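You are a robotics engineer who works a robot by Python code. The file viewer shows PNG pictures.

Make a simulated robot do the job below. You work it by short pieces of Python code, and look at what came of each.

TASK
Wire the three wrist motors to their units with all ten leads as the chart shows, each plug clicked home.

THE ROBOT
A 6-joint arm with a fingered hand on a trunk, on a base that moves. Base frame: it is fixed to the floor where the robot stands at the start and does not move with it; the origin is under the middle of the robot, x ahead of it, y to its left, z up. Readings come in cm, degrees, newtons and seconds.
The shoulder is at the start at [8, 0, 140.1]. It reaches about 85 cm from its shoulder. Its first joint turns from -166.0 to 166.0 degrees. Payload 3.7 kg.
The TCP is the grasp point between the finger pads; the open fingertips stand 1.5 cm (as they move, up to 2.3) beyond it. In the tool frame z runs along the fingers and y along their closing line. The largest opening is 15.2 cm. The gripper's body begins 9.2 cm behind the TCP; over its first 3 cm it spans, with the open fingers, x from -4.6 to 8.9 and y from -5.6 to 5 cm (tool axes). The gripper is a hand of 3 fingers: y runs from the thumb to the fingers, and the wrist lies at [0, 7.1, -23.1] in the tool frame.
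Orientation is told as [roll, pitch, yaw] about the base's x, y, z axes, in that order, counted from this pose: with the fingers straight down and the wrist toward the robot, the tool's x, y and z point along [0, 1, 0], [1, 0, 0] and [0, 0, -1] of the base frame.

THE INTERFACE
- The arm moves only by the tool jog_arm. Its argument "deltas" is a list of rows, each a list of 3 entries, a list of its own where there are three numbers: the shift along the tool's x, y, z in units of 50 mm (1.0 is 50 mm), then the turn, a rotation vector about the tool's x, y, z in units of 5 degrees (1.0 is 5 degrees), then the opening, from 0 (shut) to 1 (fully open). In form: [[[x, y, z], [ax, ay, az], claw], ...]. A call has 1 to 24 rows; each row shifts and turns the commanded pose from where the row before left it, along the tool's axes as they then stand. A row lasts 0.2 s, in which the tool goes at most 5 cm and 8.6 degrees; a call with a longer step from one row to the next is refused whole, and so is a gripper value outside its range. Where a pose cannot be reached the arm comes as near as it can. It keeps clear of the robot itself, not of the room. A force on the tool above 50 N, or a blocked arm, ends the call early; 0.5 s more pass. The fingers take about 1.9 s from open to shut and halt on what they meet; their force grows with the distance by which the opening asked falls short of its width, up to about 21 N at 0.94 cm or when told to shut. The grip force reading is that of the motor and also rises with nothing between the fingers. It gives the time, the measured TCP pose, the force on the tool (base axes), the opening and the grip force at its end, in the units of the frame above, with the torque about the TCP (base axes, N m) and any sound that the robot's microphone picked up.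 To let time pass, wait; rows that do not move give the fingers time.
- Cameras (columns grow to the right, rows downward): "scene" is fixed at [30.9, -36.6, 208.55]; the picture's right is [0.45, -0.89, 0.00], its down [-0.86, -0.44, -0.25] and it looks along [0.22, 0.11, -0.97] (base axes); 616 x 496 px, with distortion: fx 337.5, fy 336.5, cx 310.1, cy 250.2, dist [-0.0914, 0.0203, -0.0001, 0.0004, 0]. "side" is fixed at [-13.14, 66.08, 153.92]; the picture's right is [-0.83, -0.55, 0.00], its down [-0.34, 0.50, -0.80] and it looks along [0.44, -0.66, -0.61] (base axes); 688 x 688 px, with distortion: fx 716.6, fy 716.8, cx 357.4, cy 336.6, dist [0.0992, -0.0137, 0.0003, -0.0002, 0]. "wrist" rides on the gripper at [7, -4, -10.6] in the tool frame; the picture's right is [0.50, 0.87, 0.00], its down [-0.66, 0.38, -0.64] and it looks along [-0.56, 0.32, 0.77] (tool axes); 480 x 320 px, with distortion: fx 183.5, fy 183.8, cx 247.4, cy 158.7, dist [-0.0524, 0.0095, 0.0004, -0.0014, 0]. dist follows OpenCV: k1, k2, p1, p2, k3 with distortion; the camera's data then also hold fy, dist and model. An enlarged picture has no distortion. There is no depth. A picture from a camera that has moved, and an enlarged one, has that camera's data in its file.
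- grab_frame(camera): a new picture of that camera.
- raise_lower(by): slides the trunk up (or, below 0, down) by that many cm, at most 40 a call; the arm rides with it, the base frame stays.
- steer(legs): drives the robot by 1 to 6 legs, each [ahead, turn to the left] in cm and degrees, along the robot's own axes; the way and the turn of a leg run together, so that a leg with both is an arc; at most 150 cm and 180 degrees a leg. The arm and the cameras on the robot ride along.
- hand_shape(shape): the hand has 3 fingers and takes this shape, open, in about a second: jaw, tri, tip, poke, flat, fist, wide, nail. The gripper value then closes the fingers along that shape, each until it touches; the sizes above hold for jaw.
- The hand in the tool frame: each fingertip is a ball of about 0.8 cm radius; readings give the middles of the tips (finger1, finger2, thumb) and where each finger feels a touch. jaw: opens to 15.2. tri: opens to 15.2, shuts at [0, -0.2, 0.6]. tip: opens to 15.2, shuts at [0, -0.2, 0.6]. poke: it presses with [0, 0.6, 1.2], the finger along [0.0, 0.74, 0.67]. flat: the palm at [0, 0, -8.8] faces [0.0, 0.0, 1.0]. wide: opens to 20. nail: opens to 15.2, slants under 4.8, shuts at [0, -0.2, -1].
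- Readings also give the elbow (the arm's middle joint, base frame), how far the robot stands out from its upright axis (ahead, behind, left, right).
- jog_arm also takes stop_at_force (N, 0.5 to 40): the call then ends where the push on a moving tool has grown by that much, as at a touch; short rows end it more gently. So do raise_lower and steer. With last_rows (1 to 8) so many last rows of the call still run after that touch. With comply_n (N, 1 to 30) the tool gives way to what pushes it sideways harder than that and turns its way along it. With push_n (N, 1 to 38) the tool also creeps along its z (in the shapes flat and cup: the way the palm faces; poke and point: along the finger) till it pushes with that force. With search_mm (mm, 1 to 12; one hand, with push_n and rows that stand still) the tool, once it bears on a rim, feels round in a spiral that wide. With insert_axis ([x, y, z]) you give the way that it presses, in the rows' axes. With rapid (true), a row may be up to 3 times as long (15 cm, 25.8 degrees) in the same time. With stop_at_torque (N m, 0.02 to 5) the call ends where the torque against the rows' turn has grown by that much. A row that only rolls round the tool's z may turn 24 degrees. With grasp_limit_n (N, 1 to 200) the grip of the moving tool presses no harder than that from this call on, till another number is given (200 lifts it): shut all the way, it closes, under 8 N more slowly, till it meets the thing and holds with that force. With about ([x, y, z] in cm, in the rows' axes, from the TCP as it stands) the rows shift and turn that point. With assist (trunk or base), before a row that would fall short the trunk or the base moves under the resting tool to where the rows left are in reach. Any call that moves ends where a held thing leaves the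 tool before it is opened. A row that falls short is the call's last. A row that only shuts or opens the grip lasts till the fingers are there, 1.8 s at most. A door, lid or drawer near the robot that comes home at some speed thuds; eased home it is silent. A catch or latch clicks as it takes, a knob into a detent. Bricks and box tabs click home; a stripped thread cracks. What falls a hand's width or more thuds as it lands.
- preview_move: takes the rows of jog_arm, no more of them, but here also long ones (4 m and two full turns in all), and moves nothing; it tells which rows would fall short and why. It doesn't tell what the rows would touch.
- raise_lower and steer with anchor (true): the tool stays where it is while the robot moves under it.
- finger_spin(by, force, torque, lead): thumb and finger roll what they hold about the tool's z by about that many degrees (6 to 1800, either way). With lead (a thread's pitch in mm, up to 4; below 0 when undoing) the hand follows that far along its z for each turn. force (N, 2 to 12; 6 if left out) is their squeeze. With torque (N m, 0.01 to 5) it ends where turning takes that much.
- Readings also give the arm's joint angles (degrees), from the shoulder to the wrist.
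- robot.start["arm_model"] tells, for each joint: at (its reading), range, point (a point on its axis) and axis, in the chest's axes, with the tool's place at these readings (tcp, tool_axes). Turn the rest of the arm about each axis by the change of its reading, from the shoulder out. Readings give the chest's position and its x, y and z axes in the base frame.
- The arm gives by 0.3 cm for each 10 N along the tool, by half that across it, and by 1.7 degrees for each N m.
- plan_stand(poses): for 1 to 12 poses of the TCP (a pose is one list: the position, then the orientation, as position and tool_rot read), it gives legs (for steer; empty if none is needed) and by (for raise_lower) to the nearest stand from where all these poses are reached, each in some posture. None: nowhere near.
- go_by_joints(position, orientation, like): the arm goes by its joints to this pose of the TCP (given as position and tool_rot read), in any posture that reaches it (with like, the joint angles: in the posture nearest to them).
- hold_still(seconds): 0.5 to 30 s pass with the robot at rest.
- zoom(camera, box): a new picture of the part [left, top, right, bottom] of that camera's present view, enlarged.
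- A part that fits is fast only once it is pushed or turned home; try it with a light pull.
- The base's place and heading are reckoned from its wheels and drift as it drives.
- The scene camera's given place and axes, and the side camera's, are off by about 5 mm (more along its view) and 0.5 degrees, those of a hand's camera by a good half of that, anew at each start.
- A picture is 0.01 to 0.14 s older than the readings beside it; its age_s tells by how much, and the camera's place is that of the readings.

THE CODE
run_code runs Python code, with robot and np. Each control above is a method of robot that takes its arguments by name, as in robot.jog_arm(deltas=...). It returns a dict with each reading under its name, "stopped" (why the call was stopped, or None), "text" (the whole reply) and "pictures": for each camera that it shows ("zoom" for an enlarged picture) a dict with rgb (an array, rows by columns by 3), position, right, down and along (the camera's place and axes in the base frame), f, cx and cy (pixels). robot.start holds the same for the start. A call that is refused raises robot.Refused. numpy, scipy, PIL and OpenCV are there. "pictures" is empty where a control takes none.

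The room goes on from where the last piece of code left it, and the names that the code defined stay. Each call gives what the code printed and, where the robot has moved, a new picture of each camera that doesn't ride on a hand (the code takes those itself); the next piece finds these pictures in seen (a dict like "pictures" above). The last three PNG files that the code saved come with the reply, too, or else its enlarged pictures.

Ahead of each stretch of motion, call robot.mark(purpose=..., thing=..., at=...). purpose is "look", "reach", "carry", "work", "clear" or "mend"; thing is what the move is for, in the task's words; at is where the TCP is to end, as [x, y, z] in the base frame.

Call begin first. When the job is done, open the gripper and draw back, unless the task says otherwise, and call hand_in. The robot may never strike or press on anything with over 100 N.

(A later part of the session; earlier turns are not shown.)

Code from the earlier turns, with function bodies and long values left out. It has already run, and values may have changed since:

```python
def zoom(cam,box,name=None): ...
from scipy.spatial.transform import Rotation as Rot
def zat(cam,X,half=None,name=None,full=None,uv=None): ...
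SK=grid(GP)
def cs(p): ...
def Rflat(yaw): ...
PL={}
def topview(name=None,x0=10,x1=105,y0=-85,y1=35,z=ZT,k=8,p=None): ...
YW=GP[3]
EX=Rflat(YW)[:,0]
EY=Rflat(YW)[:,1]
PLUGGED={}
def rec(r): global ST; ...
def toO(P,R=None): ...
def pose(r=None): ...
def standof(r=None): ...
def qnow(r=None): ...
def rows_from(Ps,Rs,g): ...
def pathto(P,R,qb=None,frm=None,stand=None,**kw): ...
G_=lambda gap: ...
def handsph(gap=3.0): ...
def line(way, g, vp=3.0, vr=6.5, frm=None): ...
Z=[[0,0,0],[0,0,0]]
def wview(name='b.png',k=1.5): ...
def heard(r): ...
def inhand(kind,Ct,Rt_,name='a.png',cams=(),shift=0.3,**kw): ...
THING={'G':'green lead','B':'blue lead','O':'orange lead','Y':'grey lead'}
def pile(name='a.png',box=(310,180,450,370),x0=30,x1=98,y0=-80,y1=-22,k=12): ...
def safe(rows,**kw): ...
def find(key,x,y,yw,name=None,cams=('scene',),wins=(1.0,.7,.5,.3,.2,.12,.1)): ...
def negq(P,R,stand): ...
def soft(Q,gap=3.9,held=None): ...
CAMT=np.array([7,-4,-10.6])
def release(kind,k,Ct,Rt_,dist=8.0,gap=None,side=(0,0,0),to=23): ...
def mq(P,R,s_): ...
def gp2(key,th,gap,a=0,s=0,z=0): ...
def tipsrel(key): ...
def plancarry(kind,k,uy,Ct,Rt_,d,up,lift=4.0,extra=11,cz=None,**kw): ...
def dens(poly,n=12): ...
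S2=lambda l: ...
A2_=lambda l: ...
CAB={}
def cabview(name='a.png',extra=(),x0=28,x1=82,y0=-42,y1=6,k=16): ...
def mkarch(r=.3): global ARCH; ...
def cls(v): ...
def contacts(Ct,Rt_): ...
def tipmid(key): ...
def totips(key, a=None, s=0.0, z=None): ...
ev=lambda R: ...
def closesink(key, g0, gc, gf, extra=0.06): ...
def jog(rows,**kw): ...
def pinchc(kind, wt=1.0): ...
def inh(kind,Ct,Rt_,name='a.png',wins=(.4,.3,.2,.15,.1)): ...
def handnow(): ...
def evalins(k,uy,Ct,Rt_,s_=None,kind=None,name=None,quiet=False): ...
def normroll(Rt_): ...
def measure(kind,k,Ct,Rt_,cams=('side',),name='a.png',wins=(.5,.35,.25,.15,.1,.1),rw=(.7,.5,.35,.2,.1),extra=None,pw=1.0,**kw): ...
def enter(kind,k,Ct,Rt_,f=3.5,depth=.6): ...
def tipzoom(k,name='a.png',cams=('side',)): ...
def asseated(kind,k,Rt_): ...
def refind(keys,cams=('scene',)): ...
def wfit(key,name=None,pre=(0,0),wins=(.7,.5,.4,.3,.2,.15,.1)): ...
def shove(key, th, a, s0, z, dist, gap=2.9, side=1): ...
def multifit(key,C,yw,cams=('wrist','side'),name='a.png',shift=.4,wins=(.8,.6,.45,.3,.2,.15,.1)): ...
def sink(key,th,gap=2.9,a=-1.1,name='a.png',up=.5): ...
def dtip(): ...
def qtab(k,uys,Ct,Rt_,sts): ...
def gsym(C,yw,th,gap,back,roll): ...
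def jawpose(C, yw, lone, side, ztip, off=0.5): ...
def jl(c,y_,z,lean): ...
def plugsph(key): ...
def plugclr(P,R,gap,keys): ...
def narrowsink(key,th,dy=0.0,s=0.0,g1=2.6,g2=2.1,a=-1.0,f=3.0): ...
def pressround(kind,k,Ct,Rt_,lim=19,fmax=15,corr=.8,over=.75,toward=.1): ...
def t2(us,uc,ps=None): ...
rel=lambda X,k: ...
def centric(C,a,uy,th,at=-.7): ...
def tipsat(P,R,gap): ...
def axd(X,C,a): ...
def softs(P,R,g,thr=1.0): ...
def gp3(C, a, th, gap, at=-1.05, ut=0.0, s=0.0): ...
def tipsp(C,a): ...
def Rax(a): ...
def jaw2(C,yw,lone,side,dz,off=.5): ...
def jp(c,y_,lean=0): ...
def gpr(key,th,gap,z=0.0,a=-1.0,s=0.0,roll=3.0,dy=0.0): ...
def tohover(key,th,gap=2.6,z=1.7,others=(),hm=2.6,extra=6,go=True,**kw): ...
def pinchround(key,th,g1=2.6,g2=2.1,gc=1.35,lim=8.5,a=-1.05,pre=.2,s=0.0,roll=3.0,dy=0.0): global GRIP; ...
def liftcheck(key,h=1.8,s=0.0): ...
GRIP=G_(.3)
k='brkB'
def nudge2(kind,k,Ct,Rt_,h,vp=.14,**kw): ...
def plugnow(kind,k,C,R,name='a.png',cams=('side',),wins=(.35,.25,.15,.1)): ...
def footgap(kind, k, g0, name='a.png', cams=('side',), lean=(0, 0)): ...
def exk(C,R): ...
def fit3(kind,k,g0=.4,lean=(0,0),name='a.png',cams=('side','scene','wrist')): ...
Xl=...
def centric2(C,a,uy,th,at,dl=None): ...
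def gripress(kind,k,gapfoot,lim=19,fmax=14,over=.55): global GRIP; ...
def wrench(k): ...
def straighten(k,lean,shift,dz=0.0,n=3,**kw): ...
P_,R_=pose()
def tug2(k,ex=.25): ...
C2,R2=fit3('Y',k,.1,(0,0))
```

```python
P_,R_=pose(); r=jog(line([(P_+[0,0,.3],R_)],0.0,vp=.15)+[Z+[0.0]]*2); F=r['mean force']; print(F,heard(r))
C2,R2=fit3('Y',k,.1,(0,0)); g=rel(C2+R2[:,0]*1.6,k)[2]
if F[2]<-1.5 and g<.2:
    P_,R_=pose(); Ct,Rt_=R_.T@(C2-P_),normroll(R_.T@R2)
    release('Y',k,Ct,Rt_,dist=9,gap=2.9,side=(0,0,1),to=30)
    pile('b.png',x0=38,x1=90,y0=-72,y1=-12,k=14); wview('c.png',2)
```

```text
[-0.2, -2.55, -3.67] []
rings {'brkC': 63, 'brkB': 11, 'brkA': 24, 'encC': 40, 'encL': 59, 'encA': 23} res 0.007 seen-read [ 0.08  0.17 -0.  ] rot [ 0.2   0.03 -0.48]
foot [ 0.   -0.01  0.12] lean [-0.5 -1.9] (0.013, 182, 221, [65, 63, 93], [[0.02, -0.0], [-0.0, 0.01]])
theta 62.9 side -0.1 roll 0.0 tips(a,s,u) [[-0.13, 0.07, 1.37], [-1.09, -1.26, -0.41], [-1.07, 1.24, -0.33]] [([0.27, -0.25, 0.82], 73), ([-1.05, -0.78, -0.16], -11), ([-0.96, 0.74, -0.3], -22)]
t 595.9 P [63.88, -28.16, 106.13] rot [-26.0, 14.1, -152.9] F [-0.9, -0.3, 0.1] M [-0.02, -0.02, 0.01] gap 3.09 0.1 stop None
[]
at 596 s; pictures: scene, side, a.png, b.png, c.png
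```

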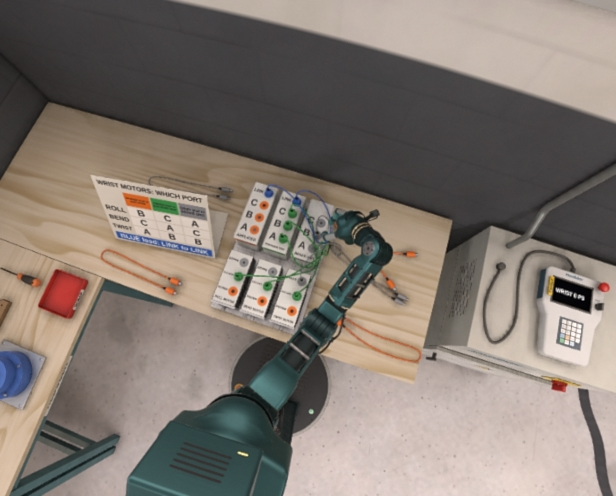

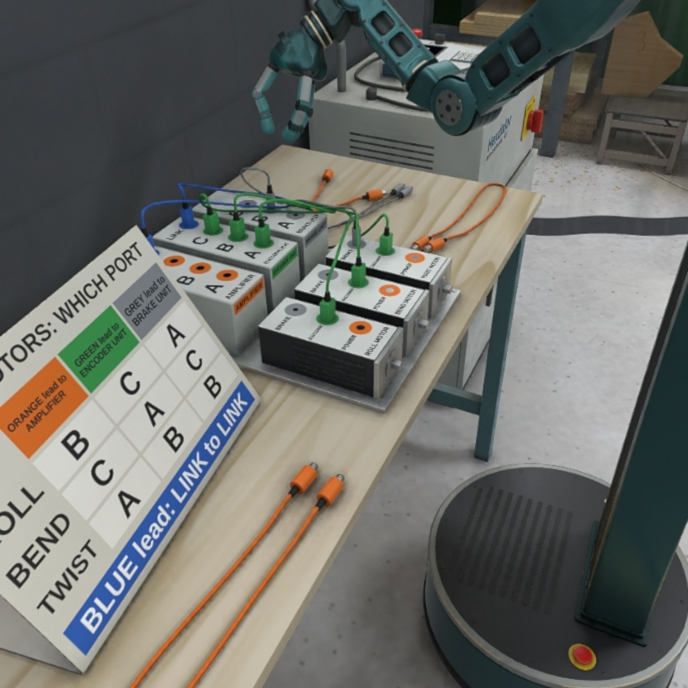

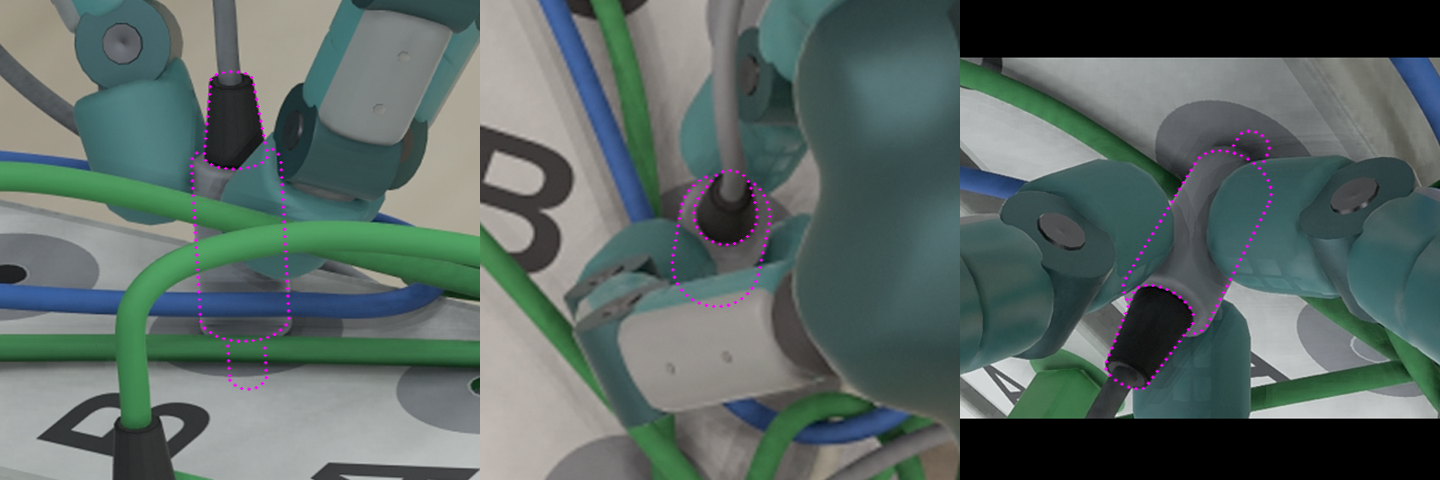

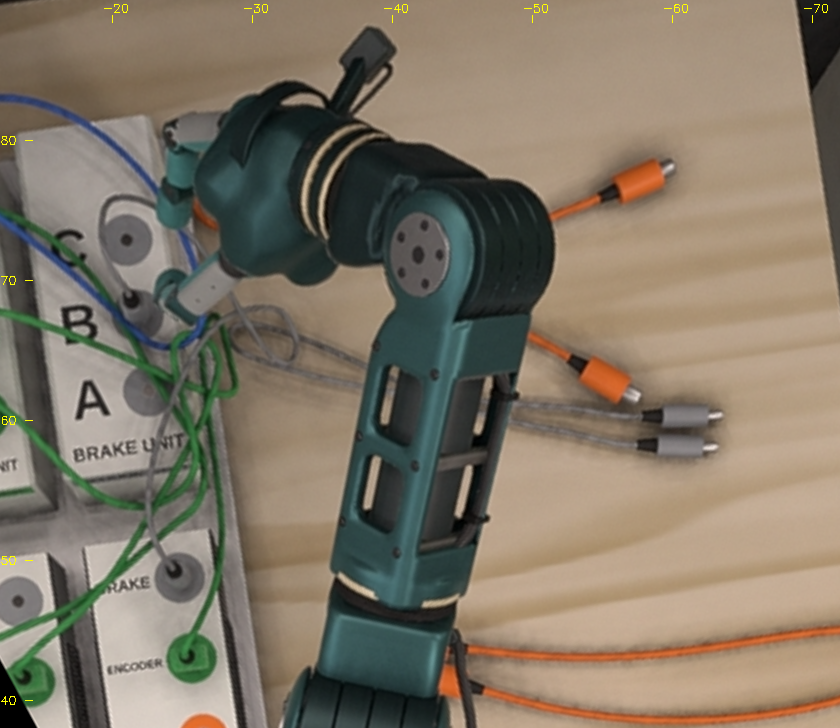

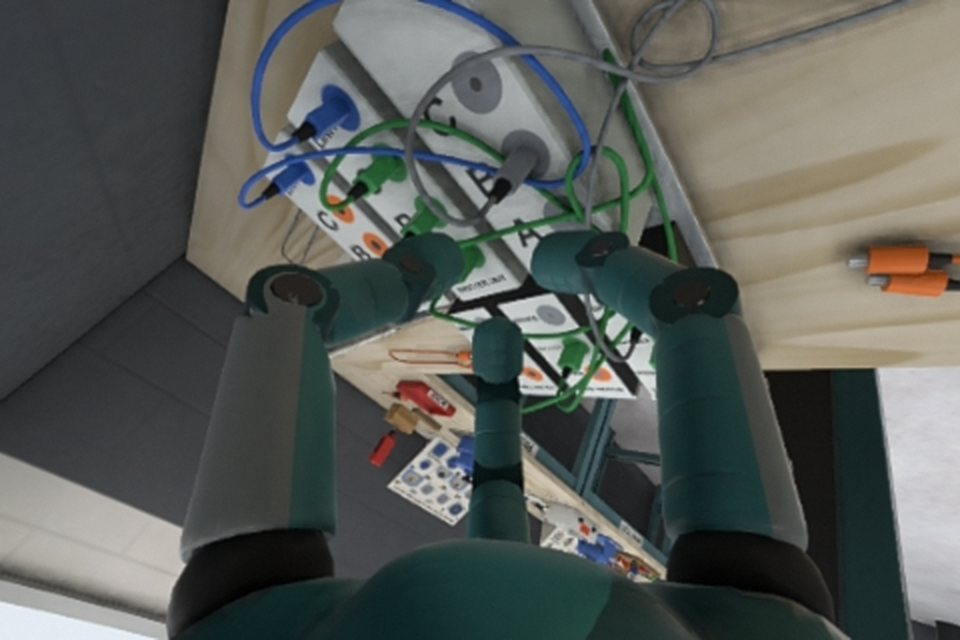

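```python
find('Y2a',58.1,-60.8,-92,'a.png'); find('Y2b',60.3,-61.1,-90,'b.png'); find('O1b',62.7,-55.3,-121)
for key in ('Y2a','Y2b','O1b'):
    kind,C,yw=PL[key]; PL[key]=(kind,C+[.35,0,0],yw); print(key,PL[key])
Xq=Xl; mkarch()
th=45; kind,C,yw=PL['Y2a']; gap=2.6; h=(gap/2+.8)*.866
P1,R1=gp2('Y2a',th,gap,-.6+1.05,1.1-h,2.6); 
PAD=3; Ps,Rs,Q=pathto(P1,R1,qb=negq(P1,R1,standof()),gap=3,extra=8); PAD=2
print(np.c_[Ps,Ps+Rs@CAMT,soft(Q,3)][::2].round().astype(int))
```

```text
Y2a moved [0.06 0.26 0.  ] yaw -92.0 -> -91.1 (0.011, 142, 150, [150], [])
Y2b moved [-0.01  0.21  0.  ] yaw -90.0 -> -89.5 (0.013, 133, 158, [158], [])
O1b moved [0.15 0.15 0.  ] yaw -121.0 -> -120.4 (0.018, 143, 166, [166], [])
Y2a ('Y', array([ 58.51, -60.54,  83.15]), -91.08505325627867)
Y2b ('Y', array([ 60.64, -60.89,  83.15]), -89.46668210889351)
O1b ('O', array([ 63.2 , -55.15,  83.4 ]), -120.39729568587691)
rows 13 len 38 arm clr 13.8 hand clr 2.6 margin 11.5 zmax 106 q [ 22.  38.   0.  83.  49. -85. 161.] [ 29.  23.   0.  69.  -9. -53. 121.]
[[ 65 -28 106  72 -37 114   2]
 [ 64 -32 104  71 -40 113   5]
 [ 64 -38 100  70 -44 110   9]
 [ 63 -43  97  69 -47 108  11]
 [ 62 -49  93  68 -50 105  11]
 [ 60 -54  90  67 -53 102  11]
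 [ 58 -59  88  65 -55  98  10]]
at 596 s; pictures: a.png, b.png
```

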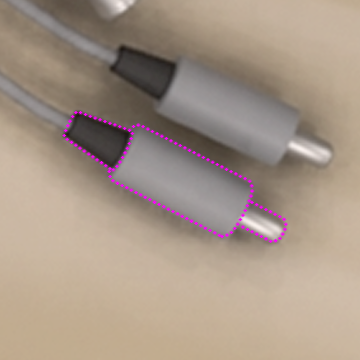

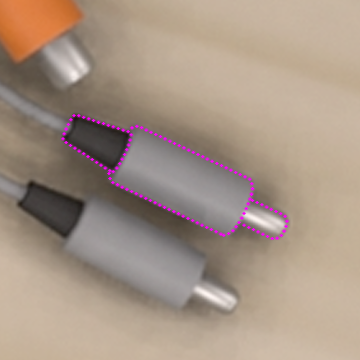

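```python
def spose(key,th,gap,a,s0,z,side=1):
    h=(gap/2+.8)*.866; return gpr(key,th,gap,z-1.12,a,side*(s0-h),0.0)
def clr_ex(P,R,gap,keys,ex=(12,)):
    H=handsph(gap); X=P+H[:,:3]@R.T; m=np.ones(len(H),bool); m[list(ex)]=False; o={}
    for k_ in keys:
        S=plugsph(k_); D=(np.linalg.norm(X[:,None]-S[None,:,:3],axis=2)-H[:,3:]-S[None,:,3]).min(1); D[~m]=9; o[k_]=(round(float(D.min()),2),int(D.argmin()))
    return o
for th in (30,36,42):
    P,R=spose('Y2a',th,2.6,-.3,1.07,1.7); print(th,mq(P,R,standof()),clr_ex(P,R,2.6,['Y2a','Y2b','O1b']))
P1,R1=spose('Y2a',32,2.6,-.5,1.07,3.6)
PAD=3; Ps,Rs,Q=pathto(P1,R1,qb=negq(P1,R1,standof()),gap=3,extra=8); PAD=2
robot.mark(purpose='reach',thing='grey lead',at=toO(P1-[0,0,1.9]).tolist())
r=safe(rows_from(Ps,Rs,G_(2.6)))
wfit('Y2a','a.png'); wfit('Y2b'); print(tipsrel('Y2a'),PL['Y2b'][1]-PL['Y2a'][1]); wview('b.png',2)
```

```text
30  48/ 16/14 {'Y2a': (1.23, 6), 'Y2b': (0.65, 13), 'O1b': (0.66, 13)}
36  49/ 15/13 {'Y2a': (1.23, 6), 'Y2b': (0.48, 13), 'O1b': (0.43, 13)}
42  48/ 14/11 {'Y2a': (1.22, 6), 'Y2b': (0.31, 13), 'O1b': (0.21, 13)}
rows 12 len 39 arm clr 15.4 hand clr 2.5 margin 11.5 zmax 106 q [ 22.  38.   0.  83.  49. -85. 161.] [ 35.  26.   0.  69.   7. -61. 115.]
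Y2a moved [-0.02  0.12  0.  ] yaw -91.1 -> -88.6 (0.015, 49, 56, [56], [])
Y2b moved [0.07 0.12 0.  ] yaw -89.5 -> -88.5 (0.015, 87, 101, [101], [])
[[2.42, -0.75, 5.17], [-0.35, -2.38, 3.53], [-0.22, 1.27, 3.58]] [ 2.22 -0.35  0.  ]
at 599 s; pictures: scene, side, a.png, b.png
```

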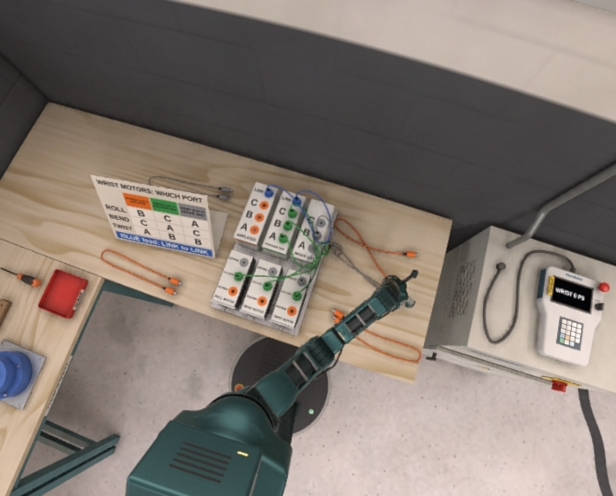

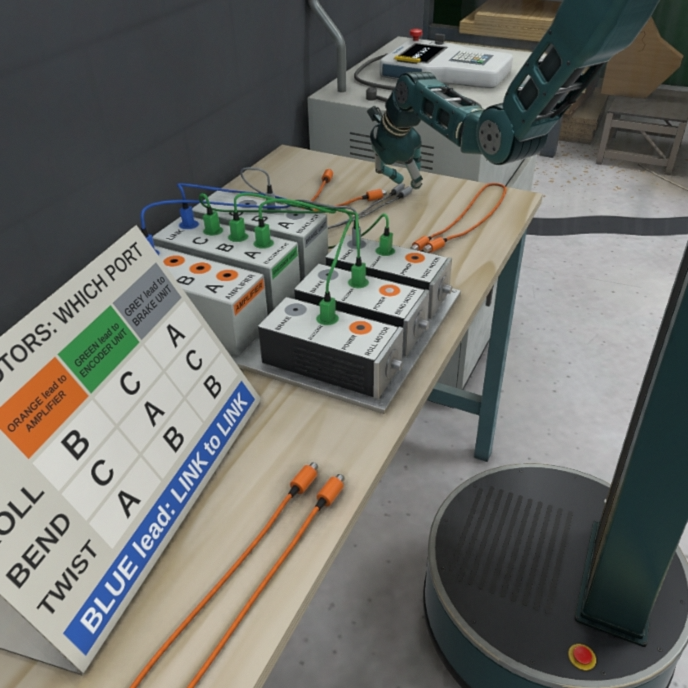

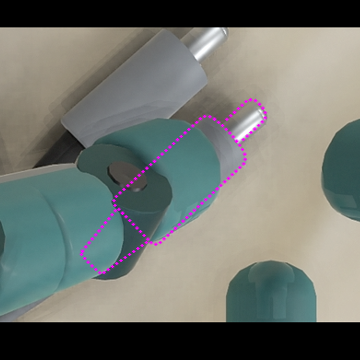

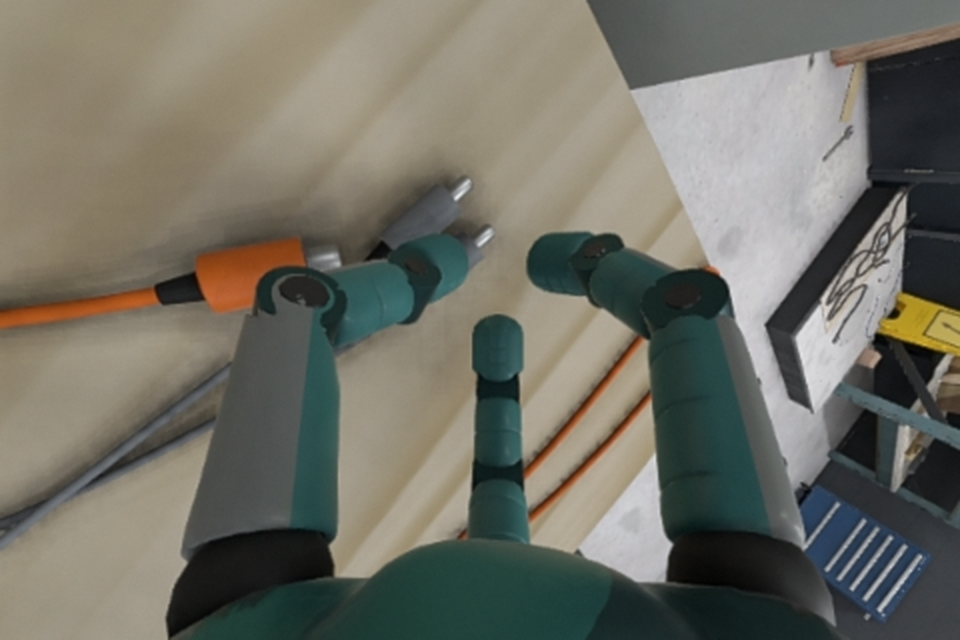

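```python
key='Y2a'; kind,C,yw=PL[key]; PL[key]=(kind,C,-90.)
robot.mark(purpose='work',thing='grey lead',at=toO(spose(key,49,2.6,-.8,-4.6,1.3)[0]).tolist())
way=[spose(key,32,2.6,-.5,1.08,2.3),spose(key,32,2.6,-.5,1.0,1.85),spose(key,33,2.6,-.55,.3,1.4),spose(key,40,2.6,-.7,-1.6,1.35),spose(key,49,2.6,-.9,-4.6,1.35),spose(key,49,2.6,-.9,-4.2,1.4)]
r=jog(line(way,G_(2.6),vp=[.6,.25,.3,.5,.5,.4],vr=3),stop_at_force=3.0); print(tipsrel(key),r['force'],r.get('touch'))
PL[key]=(kind,C+[-6,0,0],-105.); wfit(key,'a.png',wins=(1.0,.8,.6,.45,.3,.2,.15,.1)); print(tipsrel(key)); wview('b.png',2)
```

```text
STOPPED: stopped in row 10: the force on the tool changed by as much as was ask
[[1.94, -1.52, 3.21], [-0.71, -3.28, 1.51], [-0.75, 0.38, 1.55]] [0.7, 0.2, 0.1] None
Y2a moved [0.44 0.04 0.  ] yaw -105.0 -> -91.6 (0.036, 6, 11, [11], [])
[[1.87, 4.1, 3.21], [-0.73, 2.26, 1.51], [-0.87, 5.92, 1.55]]
at 601 s; pictures: scene, side, a.png, b.png
```

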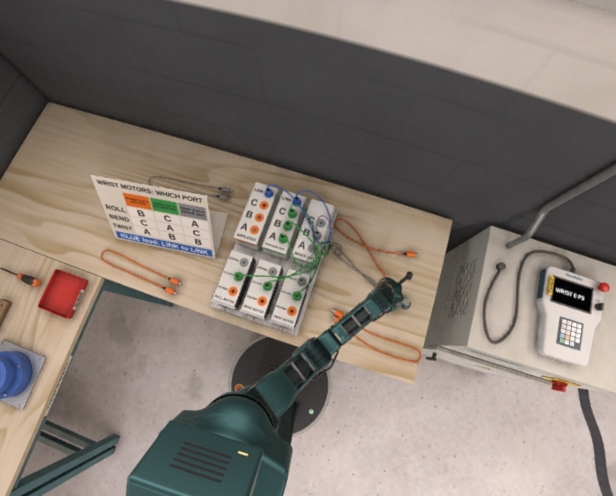

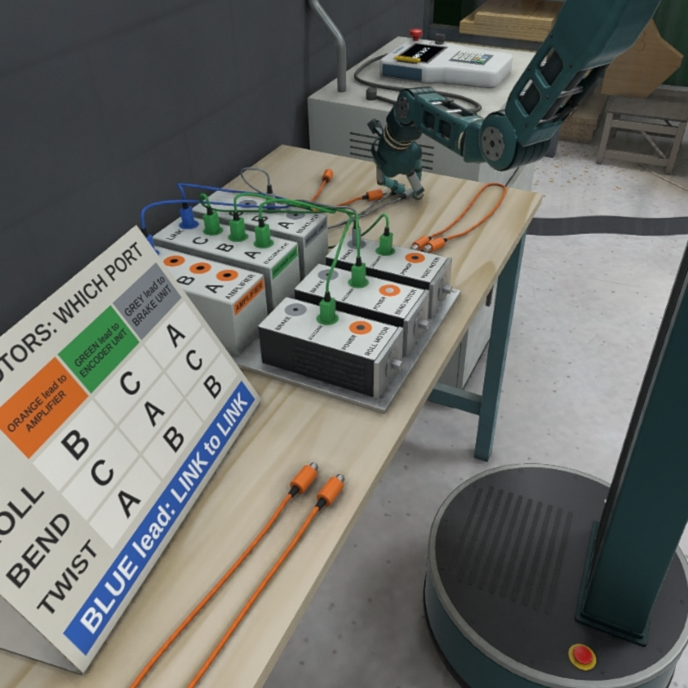

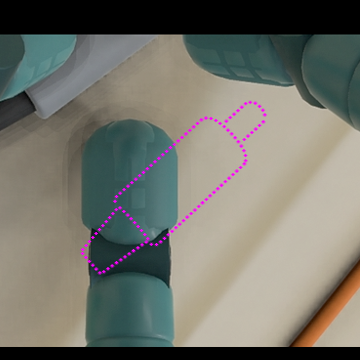

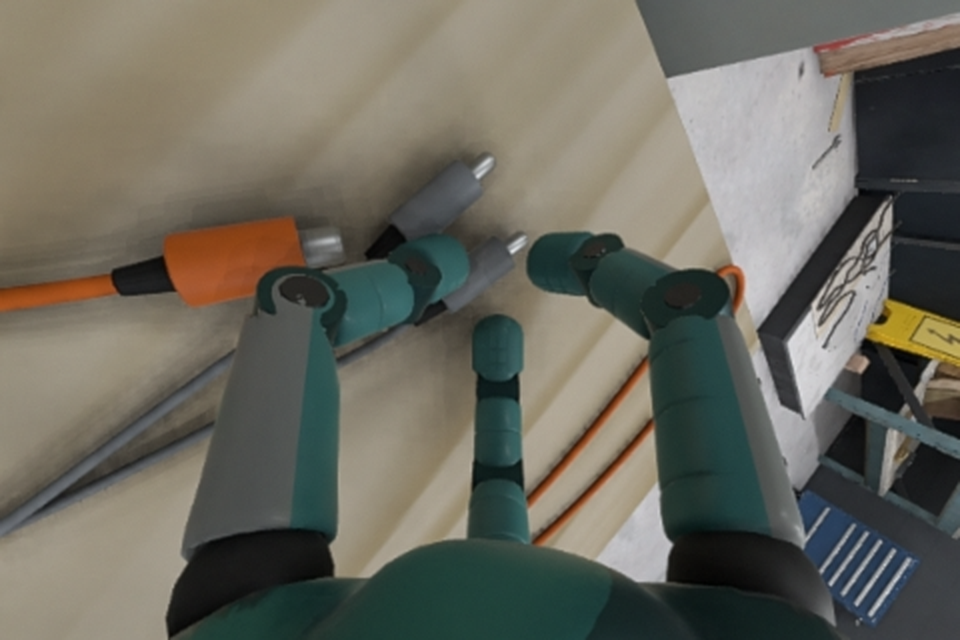

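```python
PL[key]=(kind,C,-90.)
way=[spose(key,38,2.6,-.75,-1.6,1.5),spose(key,49,2.6,-.9,-4.6,1.45),spose(key,49,2.6,-.9,-4.2,1.45)]
r=jog(line(way,G_(2.6),vp=[.5,.5,.4],vr=3),stop_at_force=4.0); t=np.array(tipsrel(key)); print(t,r['force'],r.get('touch'))
PL[key]=(kind,C+[t[2,1]-1.6,0,0],-105.); wfit(key,'a.png',wins=(1.0,.8,.6,.45,.3,.2,.15,.1)); print(tipsrel(key)); wview('b.png',2)
```

```text
[[ 1.26 -5.85  3.77]
 [-0.83 -7.62  1.41]
 [-0.91 -3.85  1.37]] [0.7, -0.1, -0.4] None
Y2a moved [-0.34  1.06  0.  ] yaw -105.0 -> -118.6 (0.021, 87, 98, [98], [])
[[2.07, 1.05, 3.77], [1.08, -1.5, 1.41], [-0.8, 1.77, 1.37]]
at 604 s; pictures: scene, side, a.png, b.png
```

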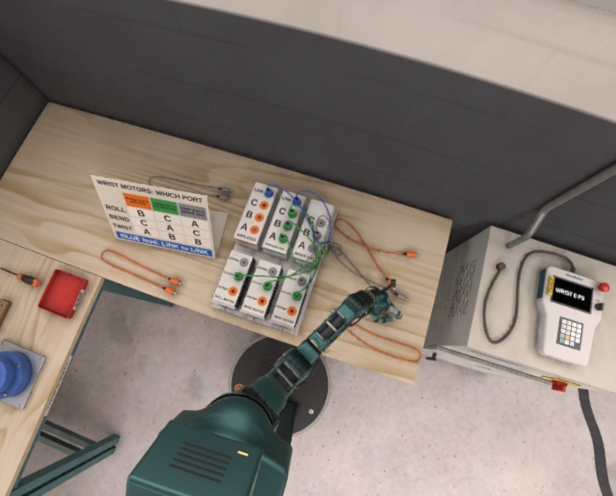

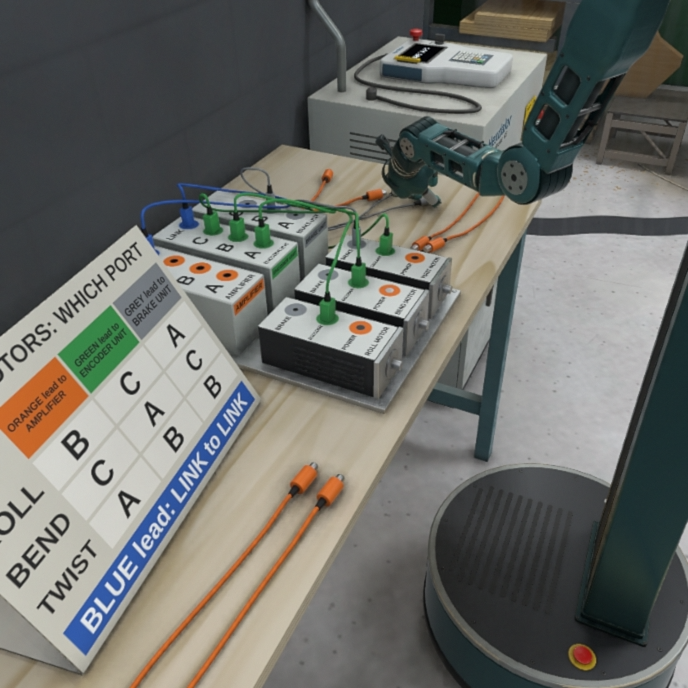

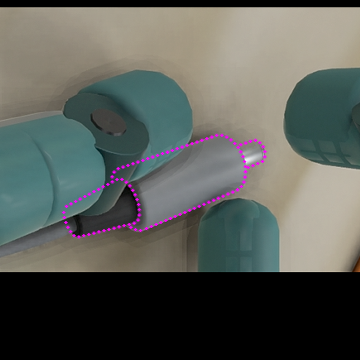

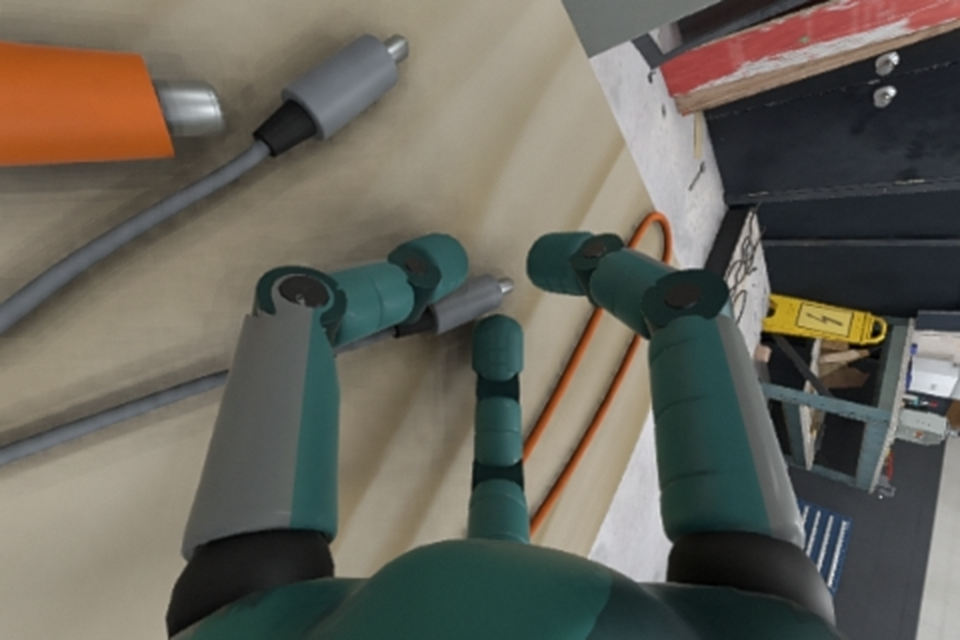

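```python
for dy in (0,2,4): print(dy,[mq(*gpr(key,th_,2.1,-.3,-1.05,0,3.0,dy),standof()) for th_ in (46,49)],clr_ex(*gpr(key,49,2.6,-.2,-1.05,0,3.0,dy),2.6,['Y2b','O1b'],ex=()))
P1,R1=gpr(key,48,2.6,.55,-1.05,0,3.0,2.0)
robot.mark(purpose='reach',thing='grey lead',at=toO(P1-[0,0,.7]).tolist())
r=safe(line([(P1,R1)],G_(2.6),vp=.6,vr=6)); wfit(key,'a.png',wins=(.6,.45,.3,.2,.15,.1)); print(tipsrel(key),qnow())
```

```text
0 ['  7/ 12/ 7', '  3/ 11/ 7'] {'Y2b': (1.6, 14), 'O1b': (1.61, 15)}
2 ['  9/ 12/ 7', '  6/ 11/ 7'] {'Y2b': (1.74, 14), 'O1b': (1.72, 15)}
4 [' 12/ 11/ 7', '  9/ 11/ 7'] {'Y2b': (1.85, 13), 'O1b': (1.85, 15)}
Y2a moved [ 0.01 -0.02  0.  ] yaw -118.6 -> -118.6 (0.021, 105, 117, [117], [])
[[1.01, -0.19, 3.98], [-1.06, -1.89, 1.56], [-1.25, 1.87, 1.72]] [ 23.5  24.1   0.   59.8 -36.3 -55.3 163. ]
at 606 s; pictures: scene, side, a.png
```

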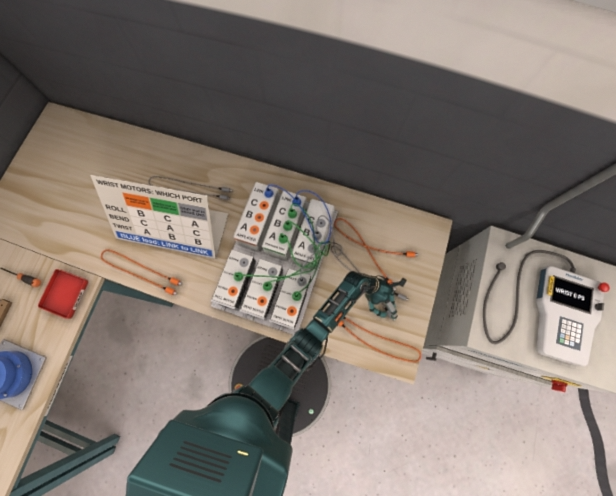

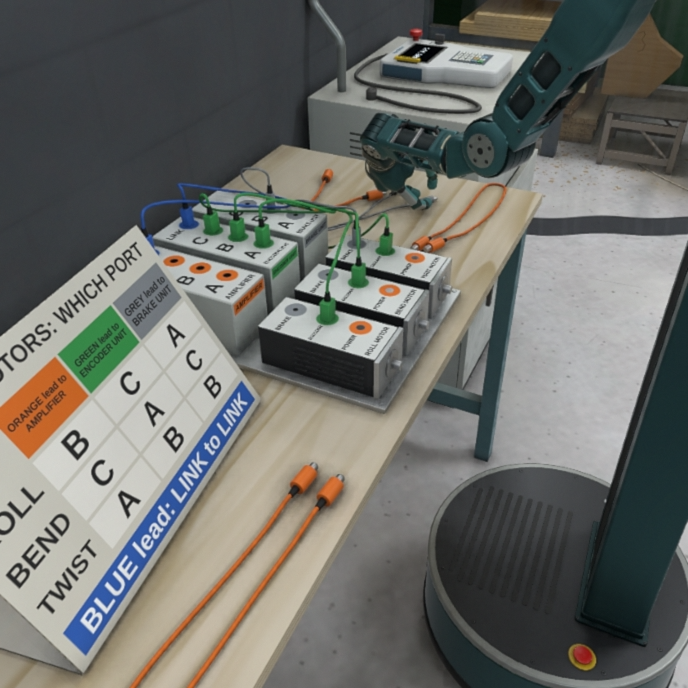

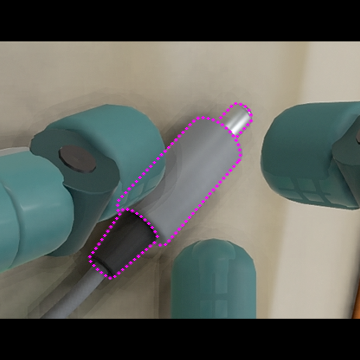

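```python
def pinchround(key,th,g2=2.1,gc=1.35,lim=8.5,a=-1.05,pre=.2,s=0.0,roll=3.0,dy=0.0,g1=None,zmax=1.22):
    global GRIP
    gp=lambda g,z:gpr(key,th,g,z,a,s,roll,dy)
    if g1:
        r=jog(line([gp(g1,.55)],G_(g1),vp=.6),stop_at_force=2.5)
        if r['stopped']: print('early',tipsrel(key),r['force'],r.get('touch')); return False
    r=jog(line([gp(g2,.3)],G_(g2),vp=.15))
    r=jog(line([gp(g2,-.7)],G_(g2),vp=.12),stop_at_force=2.5); t=np.array(tipsrel(key)); print(t.tolist(),r['force'],r.get('touch'),dtip())
    if t[1:,2].mean()>zmax: return False
    R_=pose()[1]; dn=lambda z:[(R_.T@np.array([0,0,-z])/5).tolist(),[0,0,0]]
    r=jog([dn(pre)+[G_(g2)],Z+[G_(g2)],dn(.07)+[G_(gc)]]+[Z+[G_(gc)]]*3,grasp_limit_n=lim); GRIP=G_(gc)
    print(tipsrel(key),r.get('mean force'),r.get('touch'),r['finger_gap'],r['finger_force'],dtip()); return True
if pinchround(key,48,dy=1.0):
    if np.array(tipsrel(key))[1:,2].mean()<1.06:
        robot.mark(purpose='carry',thing='grey lead',at=toO(SK['bend_brake']+[0,0,6]).tolist())
        Ct,Rt_=liftcheck(key)
        for uy in (270,280,290,300): evalins('bend_brake',uy,Ct,Rt_)
p=cs(zoom('scene',[215,205,345,335])); topview('b.png',x0=28,x1=74,y0=-38,y1=6,k=18,p=p,z=93)
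```

```text
STOPPED: stopped in row 8: the force on the tool changed by as much as was aske
[[0.82, -0.14, 3.02], [-1.01, -1.7, 0.7], [-1.09, 1.53, 0.95]] [-0.2, 0.6, 1.2] [None, [-2.34, 0.81, 1.12], None] 3.23
[[-0.13, -0.2, 2.27], [-0.88, -1.44, 0.87], [-0.91, 1.2, 0.91]] [0.37, 0.28, 3.14] [[0.3, 0.49, 1.06], [-1.0, 0.17, 0.46], [-0.37, -1.16, 0.61]] 1.63 7.3 2.63
[0.3, 0.0, 0.6] 1.77 3.2 2.63
in hand [-0.19 -0.12  1.58] (0.015, 96, 102, [102], []) theta 46.3 side -1.4 roll -4.4 tips(a,s,u) [[0.13, -0.16, 1.72], [-1.14, -1.31, 0.14], [-1.04, 1.3, 0.38]]
1.77 3.2 [None, ([-1.22, -0.67, 0.22], 18), ([-1.02, 0.76, 0.29], 21)]
theta 46.3 side -1.4 roll 1.3 tips(a,s,u) [[0.13, 0.01, 1.73], [-1.14, -1.29, 0.27], [-1.04, 1.33, 0.25]]
bend_brake 270  21/  9/ 4 hard {'motors': (0.5, 1), 'bend_enc': (0.7, 7), 'twist_brake': (0.1, 4)} soft {'G1': (-1.4, 18), 'G2': (-1.0, 10)} cam [ 55.6 -25.3  98.1]
bend_brake 280  27/  9/ 4 hard {'motors': (0.5, 1), 'bend_enc': (1.1, 7), 'twist_brake': (0.9, 4)} soft {'G1': (-1.4, 5), 'G2': (-0.6, 10)} cam [ 57.3 -23.4  98.1]
bend_brake 290  25/  9/ 4 hard {'motors': (0.5, 1)} soft {'G1': (-1.7, 18), 'G3': (0.0, 20), 'G2': (-0.1, 9)} cam [ 58.7 -21.4  98.1]
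bend_brake 300  18/  9/ 3 hard {'motors': (0.5, 1)} soft {'G1': (-1.8, 18), 'G3': (-0.2, 20), 'G2': (-0.1, 9)} cam [ 59.7 -19.1  98.1]
at 612 s; pictures: scene, side, a.png, b.png
```

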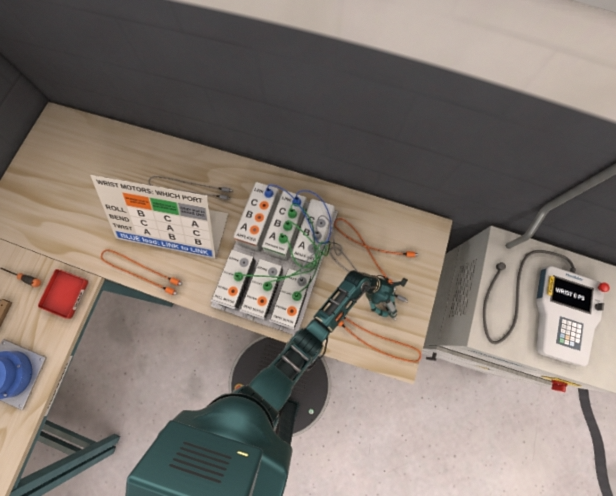

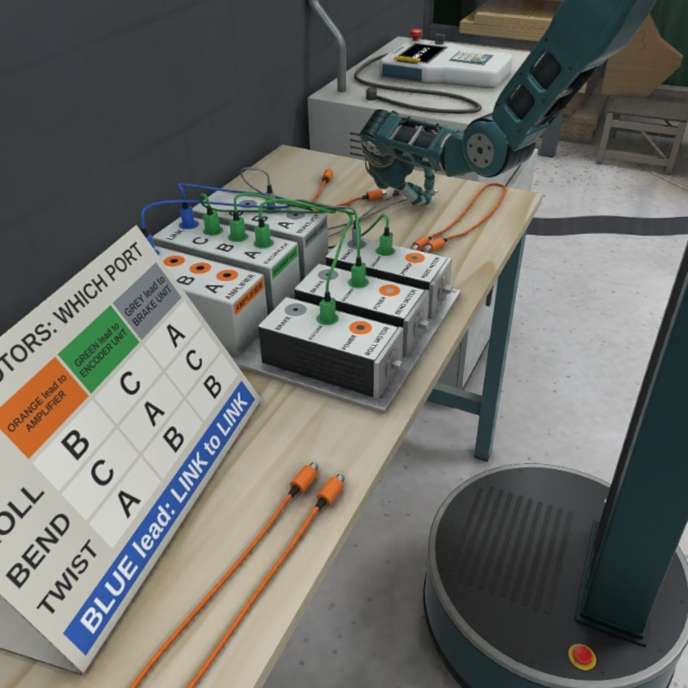

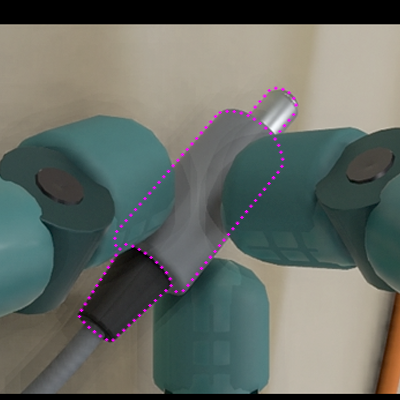

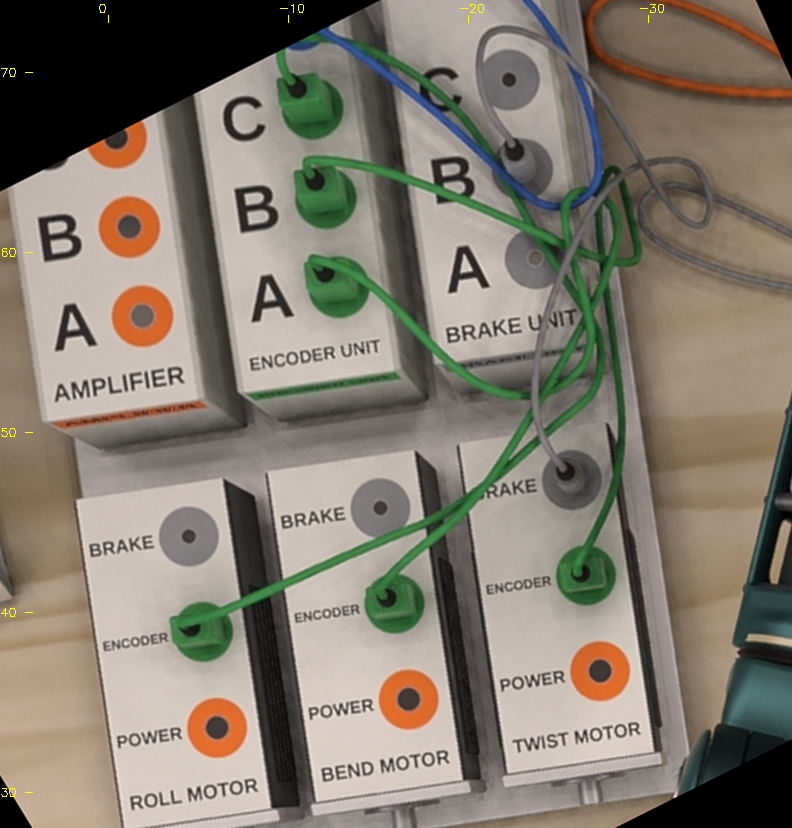

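```python
k='bend_brake'; CAB['Yq0']=np.array([[47.7,-25.4,95.2],[47.9,-25.3,97.3],[49.7,-24.8,98.6],[53.5,-24.8,98.2],[57.5,-26,96.8],[61,-28,94.5]]); mkarch()
print(list(PLUGGED))
PAD=3.0
pre,rows,Ps,Rs,Q=plancarry('Y',k,288,Ct,Rt_,0,9.5,lift=1.5,extra=11,vp=2.4,vr=6)
PAD=2.0
evalins(k,288,Ct,Rt_,name='a.png')
```

```text
['twist_enc', 'encL', 'ampL', 'encC', 'roll_enc', 'encB', 'encA', 'bend_enc', 'twist_brake', 'brkB']
rows 23 len 51 arm clr 12.1 hand clr 2.7 margin 6.9 zmax 107 q [ 24.  24.   0.  65. -35. -59. 160.] [ 14.  19.   0. 102.  70. -96. 161.]
[[   0   53  -59   87   61  -57   98   24   24   65  -35  -59  160    8   11    8   11]
 [   2   54  -56   89   62  -55   99   22   24   72  -28  -67  157    8   12    8   12]
 [   4   54  -52   91   62  -52  102   21   24   80  -18  -77  154    8   12    8   12]
 [   6   55  -48   94   63  -50  104   20   25   88   -9  -86  153    9   11    9   11]
 [   8   55  -44   96   63  -47  106   20   26   94    0  -94  153   10    8   10    8]
 [  10   55  -40   99   63  -44  109   19   27   99   10 -100  154   10    7   10    7]
 [  12   55  -36  101   63  -40  111   19   28  103   20 -104  157   10    5   10    5]
 [  14   55  -32  104   63  -37  113   19   29  107   31 -107  160   10    4   10    4]
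 [  16   54  -28  106   62  -33  114   18   29  108   41 -107  163    9    4    9    4]
 [  18   52  -23  107   62  -29  114   17   28  108   51 -105  165    9    3    9    3]
 [  20   50  -19  106   60  -25  113   15   25  106   61 -102  165   10    3   10    3]
 [  22   47  -16  104   58  -22  109   14   20  102   69  -97  161    9    2    9    2]]
bend_brake 288  26/  9/ 4 hard {'motors': (0.5, 1)} soft {'G1': (-1.7, 18), 'G3': (0.2, 20), 'G2': (-0.1, 9), 'Yq0': (-1.3, 18)} cam [ 58.4 -21.8  98.1]
at 612 s; pictures: a.png
```

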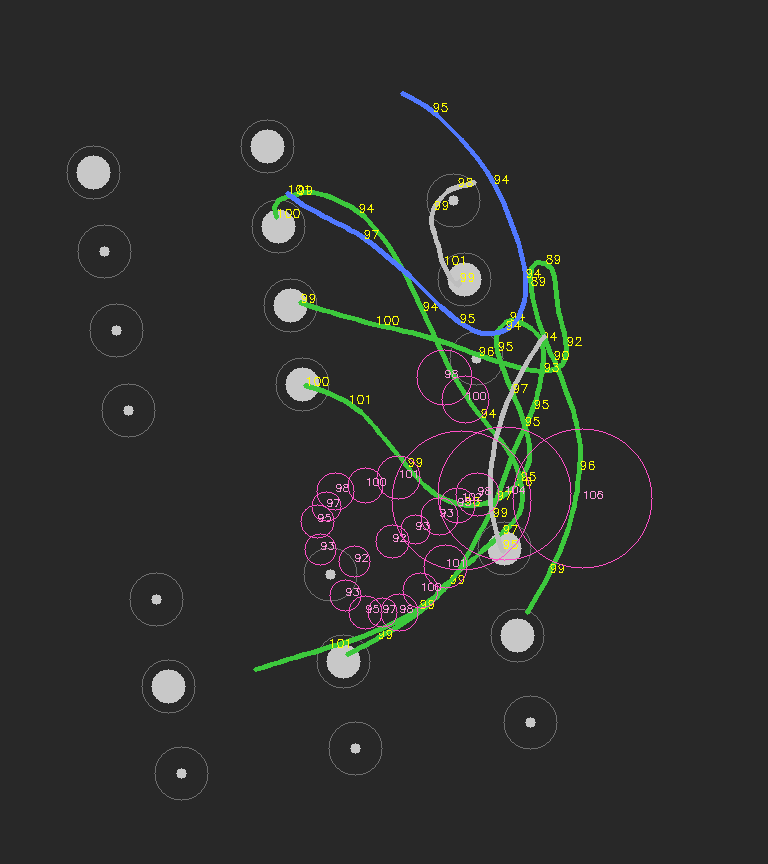

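```python
GRIP=G_(.3); rr=pre+rows
r=safe(rr,grasp_limit_n=11); print(r['force'],r['finger_gap'],r['finger_force'],dtip(),r.get('touch'))
wview('b.png',2)
if not r['stopped']:
    Ct,Rt_=inhand('Y',Ct,Rt_,wins=(.6,.45,.3,.2,.15,.1),extra=pinchc('Y',3)); Rt_=normroll(Rt_)
    Ct,Rt_=measure('Y',k,Ct,Rt_,name='a.png'); zat('side',SK[k]+[3,-5,6],half=90,name='c.png')
```

```text
[-0.3, -0.3, -0.8] 1.32 7.5 2.64 [[0.12, 0.06, 1.04], [-0.99, 0.2, 0.56], [-0.27, -1.01, 0.65]]
in hand [-0.24 -0.13  1.67] (0.011, 79, 95, [95], []) theta 49.7 side -0.8 roll 2.5 tips(a,s,u) [[-0.71, 0.0, 1.53], [-1.08, -1.3, 0.42], [-1.11, 1.34, 0.3]]
rings {'twist_brake': 25, 'bend_brake': 72, 'twist_enc': 24, 'bend_enc': 52, 'twist_pow': 48, 'roll_brake': 54, 'bend_pow': 63, 'roll_enc': 54, 'roll_pow': 59} res 0.006 seen-read [-0.07  0.04 -0.08] rot [ 0.2   0.18 -0.41]
(0.016, 171, 207, [86, 121], [[0.0, 0.0]])
tip-socket (rig) [-0.25  0.42  9.48] lean -4.9 5.4 u yaw 109.5
theta 52.8 side 1.3 roll -1.0 tips(a,s,u) [[-0.78, -0.13, 1.45], [-1.05, -1.37, 0.25], [-1.18, 1.26, 0.29]] 7.5
at 618 s; pictures: scene, side, b.png, a.png, c.png
```

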